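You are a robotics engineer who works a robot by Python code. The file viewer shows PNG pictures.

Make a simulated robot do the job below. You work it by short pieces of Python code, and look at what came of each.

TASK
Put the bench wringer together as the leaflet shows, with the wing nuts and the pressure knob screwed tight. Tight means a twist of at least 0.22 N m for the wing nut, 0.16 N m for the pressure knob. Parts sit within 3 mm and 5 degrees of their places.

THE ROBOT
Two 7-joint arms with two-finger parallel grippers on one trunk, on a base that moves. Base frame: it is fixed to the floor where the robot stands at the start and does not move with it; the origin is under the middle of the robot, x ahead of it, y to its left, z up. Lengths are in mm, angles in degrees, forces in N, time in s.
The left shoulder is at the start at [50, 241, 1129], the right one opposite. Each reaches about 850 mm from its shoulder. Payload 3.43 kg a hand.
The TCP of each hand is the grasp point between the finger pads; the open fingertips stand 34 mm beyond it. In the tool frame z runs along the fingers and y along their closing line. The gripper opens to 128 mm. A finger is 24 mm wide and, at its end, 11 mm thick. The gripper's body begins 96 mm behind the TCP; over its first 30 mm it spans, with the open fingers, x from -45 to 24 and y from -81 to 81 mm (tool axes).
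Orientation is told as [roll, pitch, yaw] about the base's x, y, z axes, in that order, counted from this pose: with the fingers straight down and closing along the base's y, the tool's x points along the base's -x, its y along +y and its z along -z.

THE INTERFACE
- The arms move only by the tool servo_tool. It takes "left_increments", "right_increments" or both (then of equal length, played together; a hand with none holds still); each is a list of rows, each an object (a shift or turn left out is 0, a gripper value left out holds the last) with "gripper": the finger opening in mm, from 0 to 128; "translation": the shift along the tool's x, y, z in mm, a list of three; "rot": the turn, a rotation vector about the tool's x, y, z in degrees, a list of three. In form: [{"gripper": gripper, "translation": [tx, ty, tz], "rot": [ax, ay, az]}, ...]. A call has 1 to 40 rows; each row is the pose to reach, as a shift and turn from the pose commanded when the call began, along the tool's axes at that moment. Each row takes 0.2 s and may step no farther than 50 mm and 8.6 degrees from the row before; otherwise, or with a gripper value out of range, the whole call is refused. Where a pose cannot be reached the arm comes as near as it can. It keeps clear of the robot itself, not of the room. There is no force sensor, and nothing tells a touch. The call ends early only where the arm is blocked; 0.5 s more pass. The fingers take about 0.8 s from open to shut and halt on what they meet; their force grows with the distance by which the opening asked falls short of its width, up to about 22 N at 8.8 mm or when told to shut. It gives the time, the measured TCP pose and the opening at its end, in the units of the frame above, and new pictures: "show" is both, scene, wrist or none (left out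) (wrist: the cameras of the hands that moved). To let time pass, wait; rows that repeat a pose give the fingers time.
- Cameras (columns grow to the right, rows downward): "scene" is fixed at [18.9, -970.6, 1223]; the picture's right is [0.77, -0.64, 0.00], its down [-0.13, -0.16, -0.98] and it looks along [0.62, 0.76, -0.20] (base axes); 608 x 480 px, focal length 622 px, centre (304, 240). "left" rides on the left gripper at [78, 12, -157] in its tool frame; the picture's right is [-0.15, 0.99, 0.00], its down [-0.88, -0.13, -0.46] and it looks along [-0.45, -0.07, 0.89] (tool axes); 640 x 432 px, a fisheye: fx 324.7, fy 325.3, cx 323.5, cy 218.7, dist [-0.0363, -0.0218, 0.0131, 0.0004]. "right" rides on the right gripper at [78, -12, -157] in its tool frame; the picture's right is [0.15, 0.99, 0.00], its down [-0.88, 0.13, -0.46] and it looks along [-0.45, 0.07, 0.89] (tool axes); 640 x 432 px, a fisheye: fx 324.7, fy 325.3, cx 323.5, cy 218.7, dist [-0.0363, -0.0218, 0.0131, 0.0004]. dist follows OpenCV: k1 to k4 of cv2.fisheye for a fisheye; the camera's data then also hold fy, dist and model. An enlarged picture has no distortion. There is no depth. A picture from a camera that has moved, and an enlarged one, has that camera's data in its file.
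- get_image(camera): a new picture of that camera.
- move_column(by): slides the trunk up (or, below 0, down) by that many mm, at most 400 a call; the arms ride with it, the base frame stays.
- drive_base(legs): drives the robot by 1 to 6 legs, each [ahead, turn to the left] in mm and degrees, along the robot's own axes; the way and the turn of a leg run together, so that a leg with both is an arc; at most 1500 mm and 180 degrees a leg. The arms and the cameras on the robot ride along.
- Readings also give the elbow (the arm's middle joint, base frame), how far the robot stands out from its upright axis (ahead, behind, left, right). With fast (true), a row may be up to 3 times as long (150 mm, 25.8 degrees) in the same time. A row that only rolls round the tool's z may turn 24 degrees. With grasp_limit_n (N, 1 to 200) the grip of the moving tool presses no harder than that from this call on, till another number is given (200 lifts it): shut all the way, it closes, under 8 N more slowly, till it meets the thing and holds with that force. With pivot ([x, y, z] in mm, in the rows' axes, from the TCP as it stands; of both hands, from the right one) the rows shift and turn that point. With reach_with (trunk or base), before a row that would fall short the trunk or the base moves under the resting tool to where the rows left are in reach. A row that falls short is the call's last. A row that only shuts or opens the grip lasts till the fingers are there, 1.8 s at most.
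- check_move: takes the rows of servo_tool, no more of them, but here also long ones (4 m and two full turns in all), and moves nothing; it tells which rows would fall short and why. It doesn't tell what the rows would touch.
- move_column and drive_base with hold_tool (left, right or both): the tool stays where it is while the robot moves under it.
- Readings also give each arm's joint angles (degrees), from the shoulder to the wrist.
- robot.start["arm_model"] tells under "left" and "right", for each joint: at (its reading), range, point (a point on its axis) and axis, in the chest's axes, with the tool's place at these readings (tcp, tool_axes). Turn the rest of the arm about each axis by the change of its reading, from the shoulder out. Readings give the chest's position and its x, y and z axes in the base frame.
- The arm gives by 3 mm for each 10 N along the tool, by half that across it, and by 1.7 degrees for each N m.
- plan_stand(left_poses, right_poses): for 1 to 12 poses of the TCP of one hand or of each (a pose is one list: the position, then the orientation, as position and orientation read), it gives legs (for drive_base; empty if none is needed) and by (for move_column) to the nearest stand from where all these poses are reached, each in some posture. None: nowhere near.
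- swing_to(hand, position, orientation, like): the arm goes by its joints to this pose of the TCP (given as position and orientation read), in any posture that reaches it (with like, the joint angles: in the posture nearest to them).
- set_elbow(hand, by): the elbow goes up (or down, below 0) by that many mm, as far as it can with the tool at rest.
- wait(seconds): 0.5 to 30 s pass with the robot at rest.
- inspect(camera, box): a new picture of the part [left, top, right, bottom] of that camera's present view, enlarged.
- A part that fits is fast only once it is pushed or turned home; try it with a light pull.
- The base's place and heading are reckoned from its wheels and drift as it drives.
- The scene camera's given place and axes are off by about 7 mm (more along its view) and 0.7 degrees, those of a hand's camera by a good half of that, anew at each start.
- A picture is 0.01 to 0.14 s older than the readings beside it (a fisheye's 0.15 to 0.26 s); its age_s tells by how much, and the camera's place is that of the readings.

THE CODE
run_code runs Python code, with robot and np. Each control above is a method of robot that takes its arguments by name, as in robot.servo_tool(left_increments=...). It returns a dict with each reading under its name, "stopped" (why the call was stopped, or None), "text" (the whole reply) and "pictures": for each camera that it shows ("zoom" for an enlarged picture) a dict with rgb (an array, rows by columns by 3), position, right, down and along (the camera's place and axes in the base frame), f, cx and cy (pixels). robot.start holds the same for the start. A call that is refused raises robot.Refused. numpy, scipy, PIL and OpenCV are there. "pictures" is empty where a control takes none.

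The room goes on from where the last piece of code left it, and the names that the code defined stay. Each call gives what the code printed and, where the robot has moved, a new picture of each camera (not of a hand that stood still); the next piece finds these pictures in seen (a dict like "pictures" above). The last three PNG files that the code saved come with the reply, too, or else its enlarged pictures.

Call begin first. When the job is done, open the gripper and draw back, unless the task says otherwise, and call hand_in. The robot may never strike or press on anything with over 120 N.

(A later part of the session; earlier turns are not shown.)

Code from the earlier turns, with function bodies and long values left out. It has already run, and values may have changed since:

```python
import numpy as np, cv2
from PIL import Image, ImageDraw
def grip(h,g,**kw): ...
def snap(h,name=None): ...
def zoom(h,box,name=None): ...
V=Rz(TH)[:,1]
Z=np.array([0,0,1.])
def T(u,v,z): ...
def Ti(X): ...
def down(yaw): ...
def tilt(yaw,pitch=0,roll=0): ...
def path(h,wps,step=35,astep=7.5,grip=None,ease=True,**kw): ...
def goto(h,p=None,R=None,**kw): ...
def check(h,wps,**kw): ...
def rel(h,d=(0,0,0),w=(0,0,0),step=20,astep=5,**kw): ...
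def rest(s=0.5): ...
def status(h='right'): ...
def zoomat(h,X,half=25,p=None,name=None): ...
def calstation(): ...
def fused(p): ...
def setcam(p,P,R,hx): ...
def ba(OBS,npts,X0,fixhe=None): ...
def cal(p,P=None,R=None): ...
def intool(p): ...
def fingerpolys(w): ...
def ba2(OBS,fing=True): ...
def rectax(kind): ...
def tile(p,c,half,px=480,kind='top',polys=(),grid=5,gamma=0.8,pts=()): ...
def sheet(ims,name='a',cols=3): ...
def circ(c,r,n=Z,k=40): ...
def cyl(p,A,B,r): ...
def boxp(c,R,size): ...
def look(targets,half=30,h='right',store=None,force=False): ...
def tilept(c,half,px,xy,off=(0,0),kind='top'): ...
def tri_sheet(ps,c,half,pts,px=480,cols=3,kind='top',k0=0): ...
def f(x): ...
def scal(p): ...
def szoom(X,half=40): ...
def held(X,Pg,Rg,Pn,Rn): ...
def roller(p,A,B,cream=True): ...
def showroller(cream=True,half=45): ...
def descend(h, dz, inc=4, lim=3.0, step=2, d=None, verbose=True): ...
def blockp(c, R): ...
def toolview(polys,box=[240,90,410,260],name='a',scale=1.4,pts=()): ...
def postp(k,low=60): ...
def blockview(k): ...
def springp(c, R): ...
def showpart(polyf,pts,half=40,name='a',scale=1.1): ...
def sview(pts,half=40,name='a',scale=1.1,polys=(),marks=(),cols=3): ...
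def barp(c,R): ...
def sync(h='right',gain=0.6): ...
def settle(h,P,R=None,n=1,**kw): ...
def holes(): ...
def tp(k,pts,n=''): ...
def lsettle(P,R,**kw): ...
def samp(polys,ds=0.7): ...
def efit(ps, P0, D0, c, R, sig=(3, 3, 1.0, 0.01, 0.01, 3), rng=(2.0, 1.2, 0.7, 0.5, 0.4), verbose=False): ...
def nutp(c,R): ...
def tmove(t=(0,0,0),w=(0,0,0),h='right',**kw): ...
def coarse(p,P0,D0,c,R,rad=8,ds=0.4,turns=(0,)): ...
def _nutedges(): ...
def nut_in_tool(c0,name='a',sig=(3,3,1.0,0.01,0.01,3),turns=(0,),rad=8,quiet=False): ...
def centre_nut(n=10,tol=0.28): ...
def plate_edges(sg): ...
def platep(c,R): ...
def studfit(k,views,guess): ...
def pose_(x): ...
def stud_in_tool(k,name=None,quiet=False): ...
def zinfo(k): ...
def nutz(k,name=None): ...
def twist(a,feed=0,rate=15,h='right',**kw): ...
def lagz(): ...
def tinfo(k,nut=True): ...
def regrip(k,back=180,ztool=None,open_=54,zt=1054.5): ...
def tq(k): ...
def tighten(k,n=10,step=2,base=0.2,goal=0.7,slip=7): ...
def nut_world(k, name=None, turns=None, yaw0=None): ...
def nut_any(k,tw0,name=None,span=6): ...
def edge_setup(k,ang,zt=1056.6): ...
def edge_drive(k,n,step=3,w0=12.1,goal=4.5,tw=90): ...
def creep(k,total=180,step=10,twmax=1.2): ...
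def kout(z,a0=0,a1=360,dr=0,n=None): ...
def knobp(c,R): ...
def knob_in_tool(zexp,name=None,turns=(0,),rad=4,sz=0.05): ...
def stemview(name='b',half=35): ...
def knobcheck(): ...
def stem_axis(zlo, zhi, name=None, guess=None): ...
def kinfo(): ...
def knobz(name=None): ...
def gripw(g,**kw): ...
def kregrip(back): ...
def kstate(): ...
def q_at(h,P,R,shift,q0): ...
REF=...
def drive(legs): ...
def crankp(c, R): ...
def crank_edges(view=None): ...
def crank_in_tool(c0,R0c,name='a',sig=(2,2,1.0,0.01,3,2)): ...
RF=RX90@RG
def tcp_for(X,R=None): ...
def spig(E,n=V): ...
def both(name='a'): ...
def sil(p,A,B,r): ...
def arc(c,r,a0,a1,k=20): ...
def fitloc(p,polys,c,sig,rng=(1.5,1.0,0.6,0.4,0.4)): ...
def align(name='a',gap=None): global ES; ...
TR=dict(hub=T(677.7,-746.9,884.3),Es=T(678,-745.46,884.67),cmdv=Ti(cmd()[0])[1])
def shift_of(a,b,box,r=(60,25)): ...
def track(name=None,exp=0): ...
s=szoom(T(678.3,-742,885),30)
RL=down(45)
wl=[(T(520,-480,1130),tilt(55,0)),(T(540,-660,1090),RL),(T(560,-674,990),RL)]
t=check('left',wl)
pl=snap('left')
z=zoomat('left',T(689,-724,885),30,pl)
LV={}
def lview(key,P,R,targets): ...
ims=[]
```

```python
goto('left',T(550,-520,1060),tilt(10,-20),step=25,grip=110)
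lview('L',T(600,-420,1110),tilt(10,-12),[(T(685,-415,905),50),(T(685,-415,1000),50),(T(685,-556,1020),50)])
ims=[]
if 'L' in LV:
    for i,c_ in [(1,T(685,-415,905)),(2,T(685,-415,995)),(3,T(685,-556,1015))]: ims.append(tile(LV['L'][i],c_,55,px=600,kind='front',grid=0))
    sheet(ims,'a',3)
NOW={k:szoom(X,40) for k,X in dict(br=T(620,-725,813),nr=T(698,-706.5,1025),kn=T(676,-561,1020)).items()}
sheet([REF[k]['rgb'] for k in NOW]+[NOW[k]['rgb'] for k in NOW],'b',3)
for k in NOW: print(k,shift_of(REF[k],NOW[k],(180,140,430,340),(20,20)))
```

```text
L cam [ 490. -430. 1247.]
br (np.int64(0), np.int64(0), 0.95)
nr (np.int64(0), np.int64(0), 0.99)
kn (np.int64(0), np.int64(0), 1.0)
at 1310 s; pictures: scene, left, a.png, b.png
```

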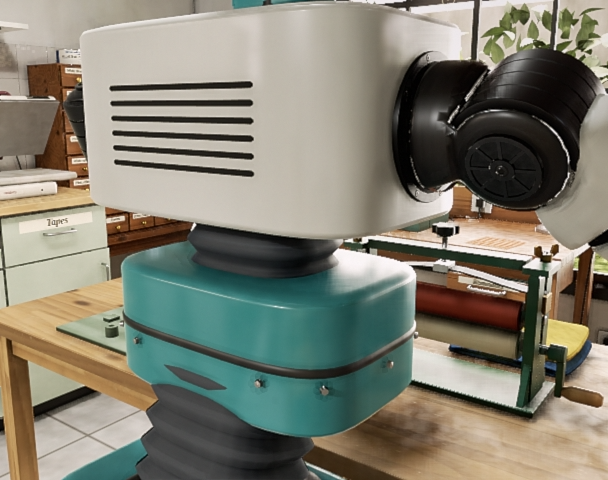

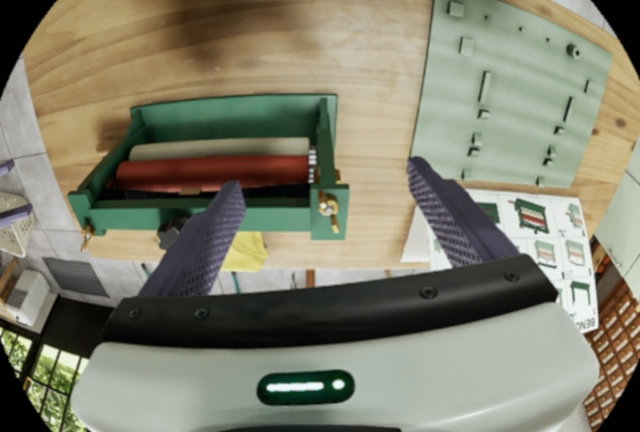

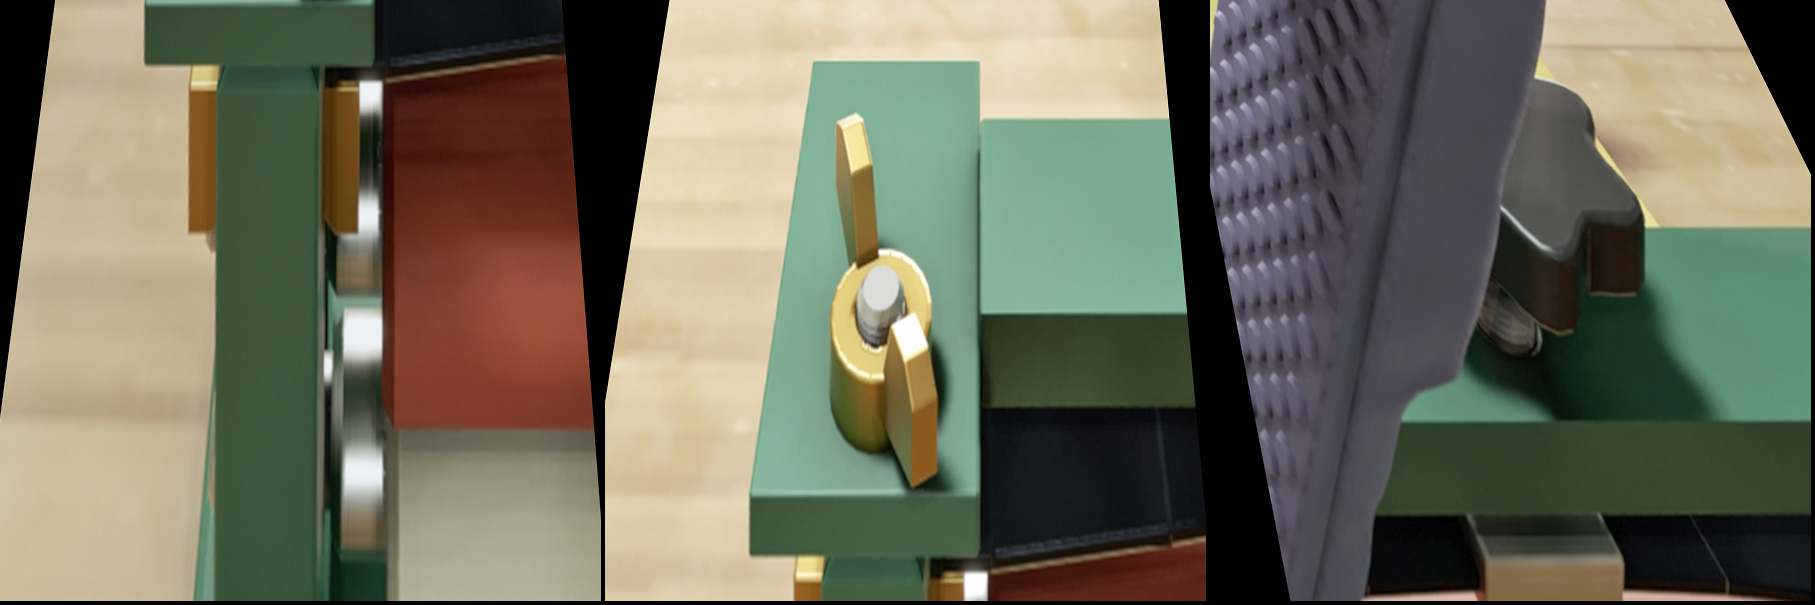

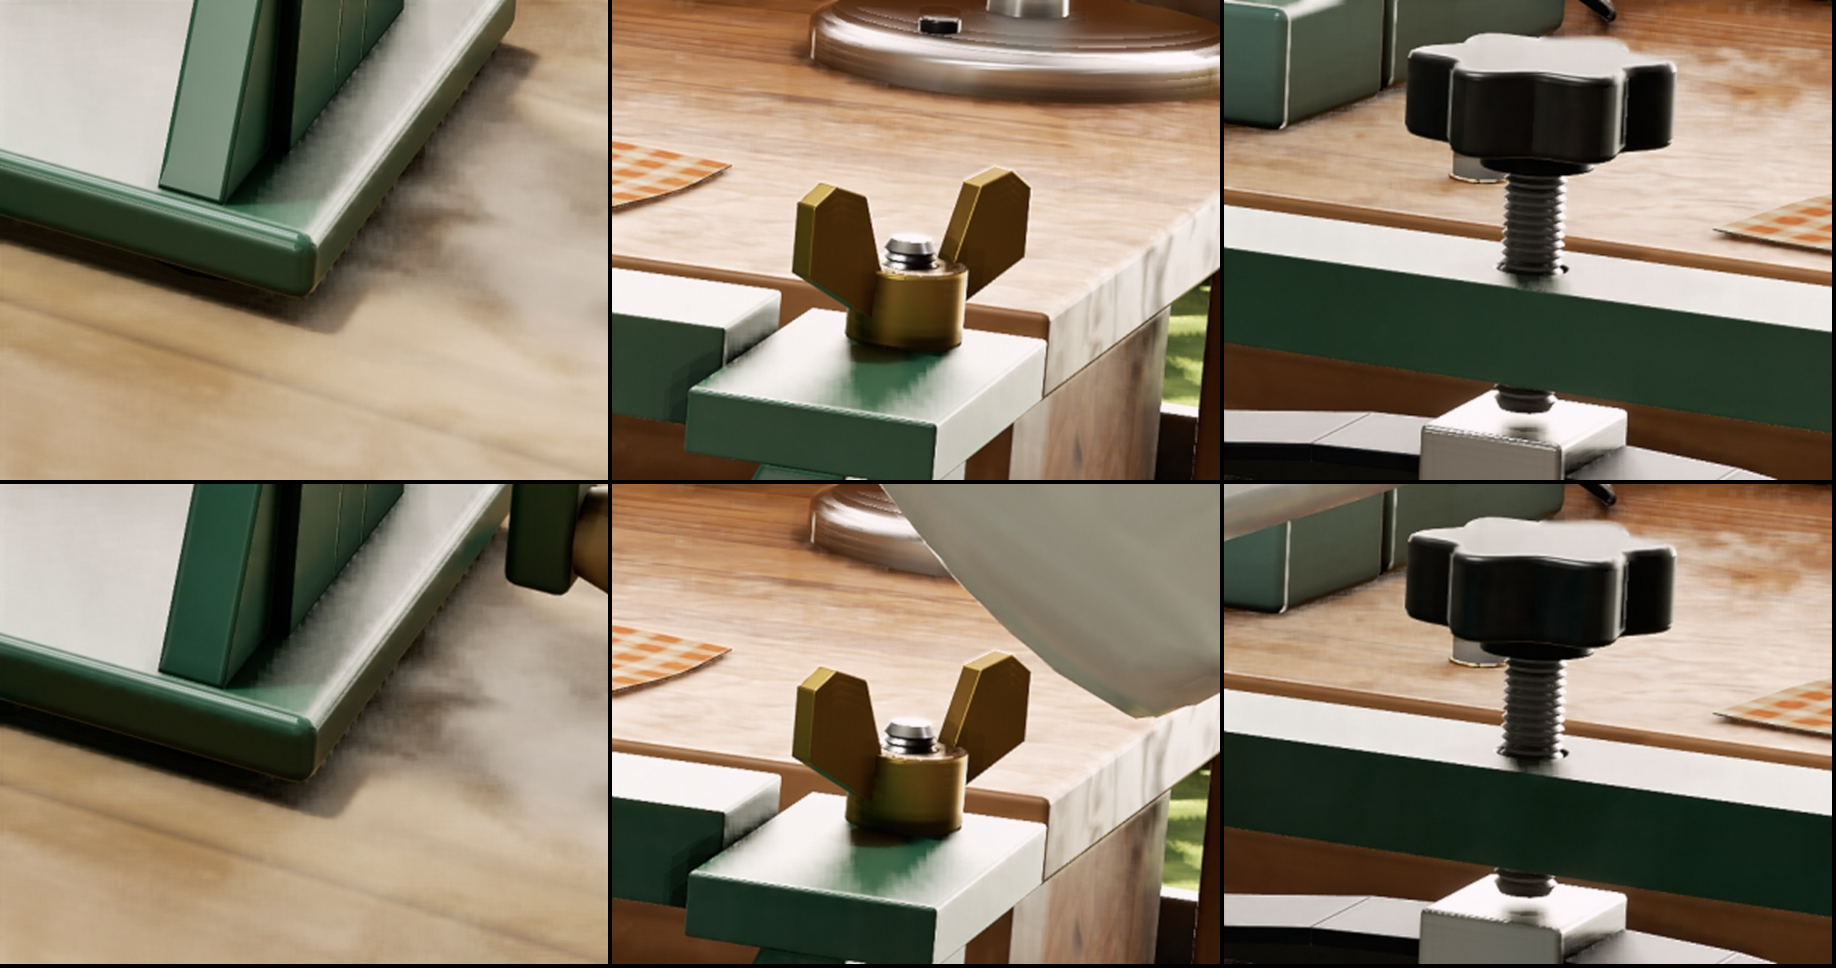

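```python
wl=[(T(540,-300,1140),tilt(60,5))]; wr=[(T(600,-920,1080),RF)]
tl=check('left',wl); tr=check('right',wr); print(tl,'|',tr)
assert 'every row' in tl and 'every row' in tr
path('left',wl,step=25,grip=100); path('right',wr,step=25,grip=100); rest(5)
status(); status('left')
a=zoom('scene',[400,210,608,430]); s=szoom(T(678.3,-742,885),30)
print('hub px vs when held',shift_of(TR['s'],s,(150,105,330,175),(30,10)))
sheet([a['rgb'],s['rgb']],'a',2)
```

```text
every row is in reach | every row is in reach
right cmd [ 600. -920. 1080.] [  0.  75. -90.] dev [ 2.2 -1.2 -1.5] [ 0.1  -0.1   0.01] w 99.4 q [16.9, 60.7, 4.5, 79.4, 135.6, -106.1, 101.8] elb [  322. -1069.  1072.] cz 1209.0 t 1319.0
left cmd [ 540. -300. 1140.] [ 0.  5. 60.] dev [0.4 0.  0.2] [ 0.15  0.26 -0.13] w 100.1 q [116.9, 66.5, -85.1, 123.6, -59.3, 105.3, -55.8] elb [ 407.  -37. 1272.] cz 1209.0 t 1319.0
hub px vs when held (np.int64(0), np.int64(-1), 0.75)
at 1319 s; pictures: scene, right, left, a.png
```

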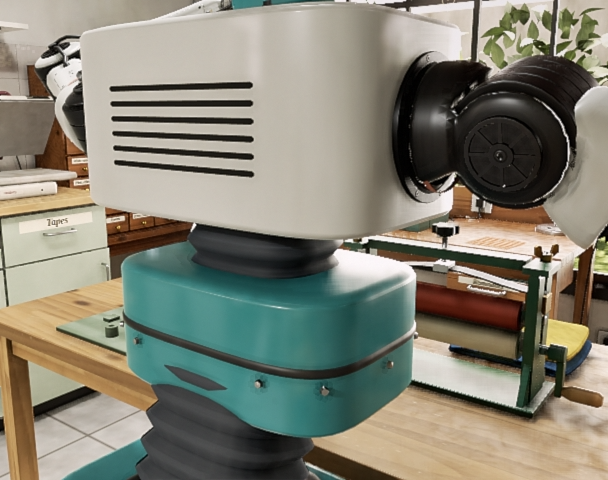

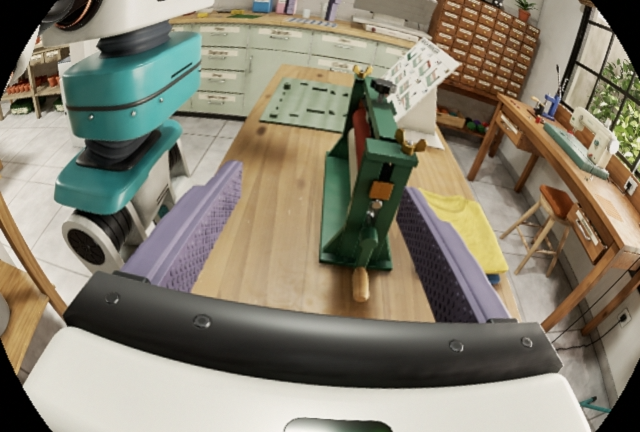

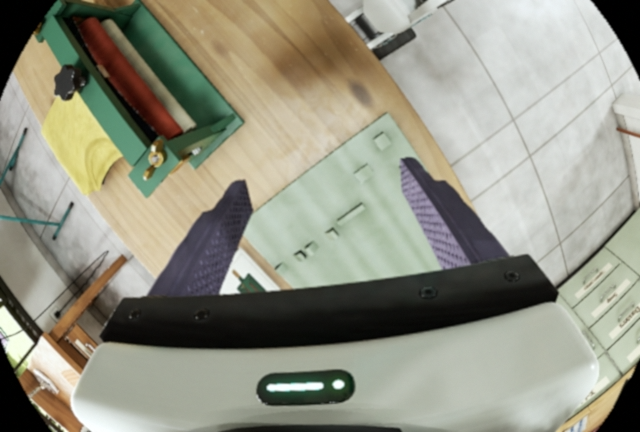

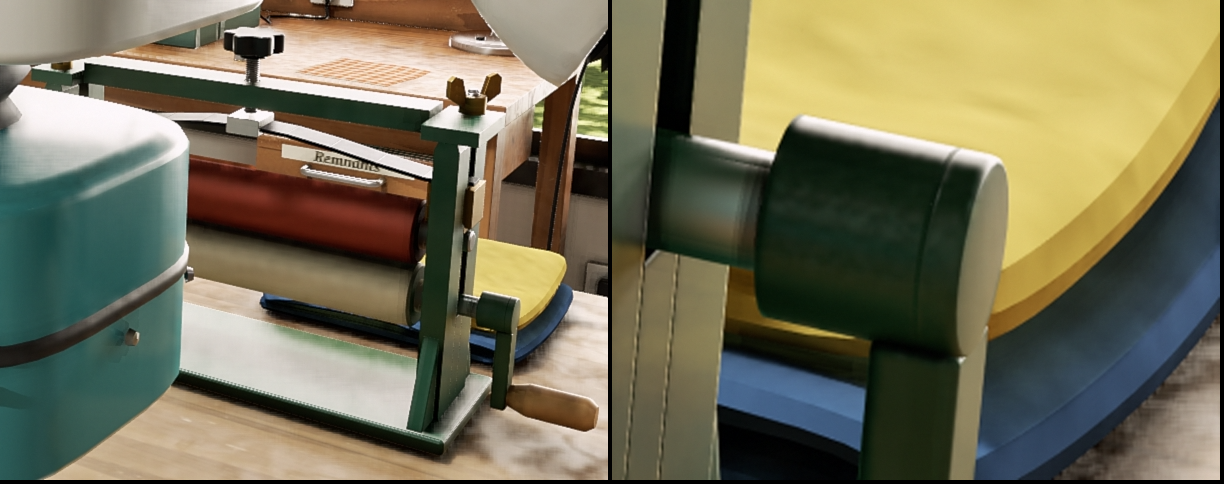

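Request:
hand_in()

```text
Handed in.
```

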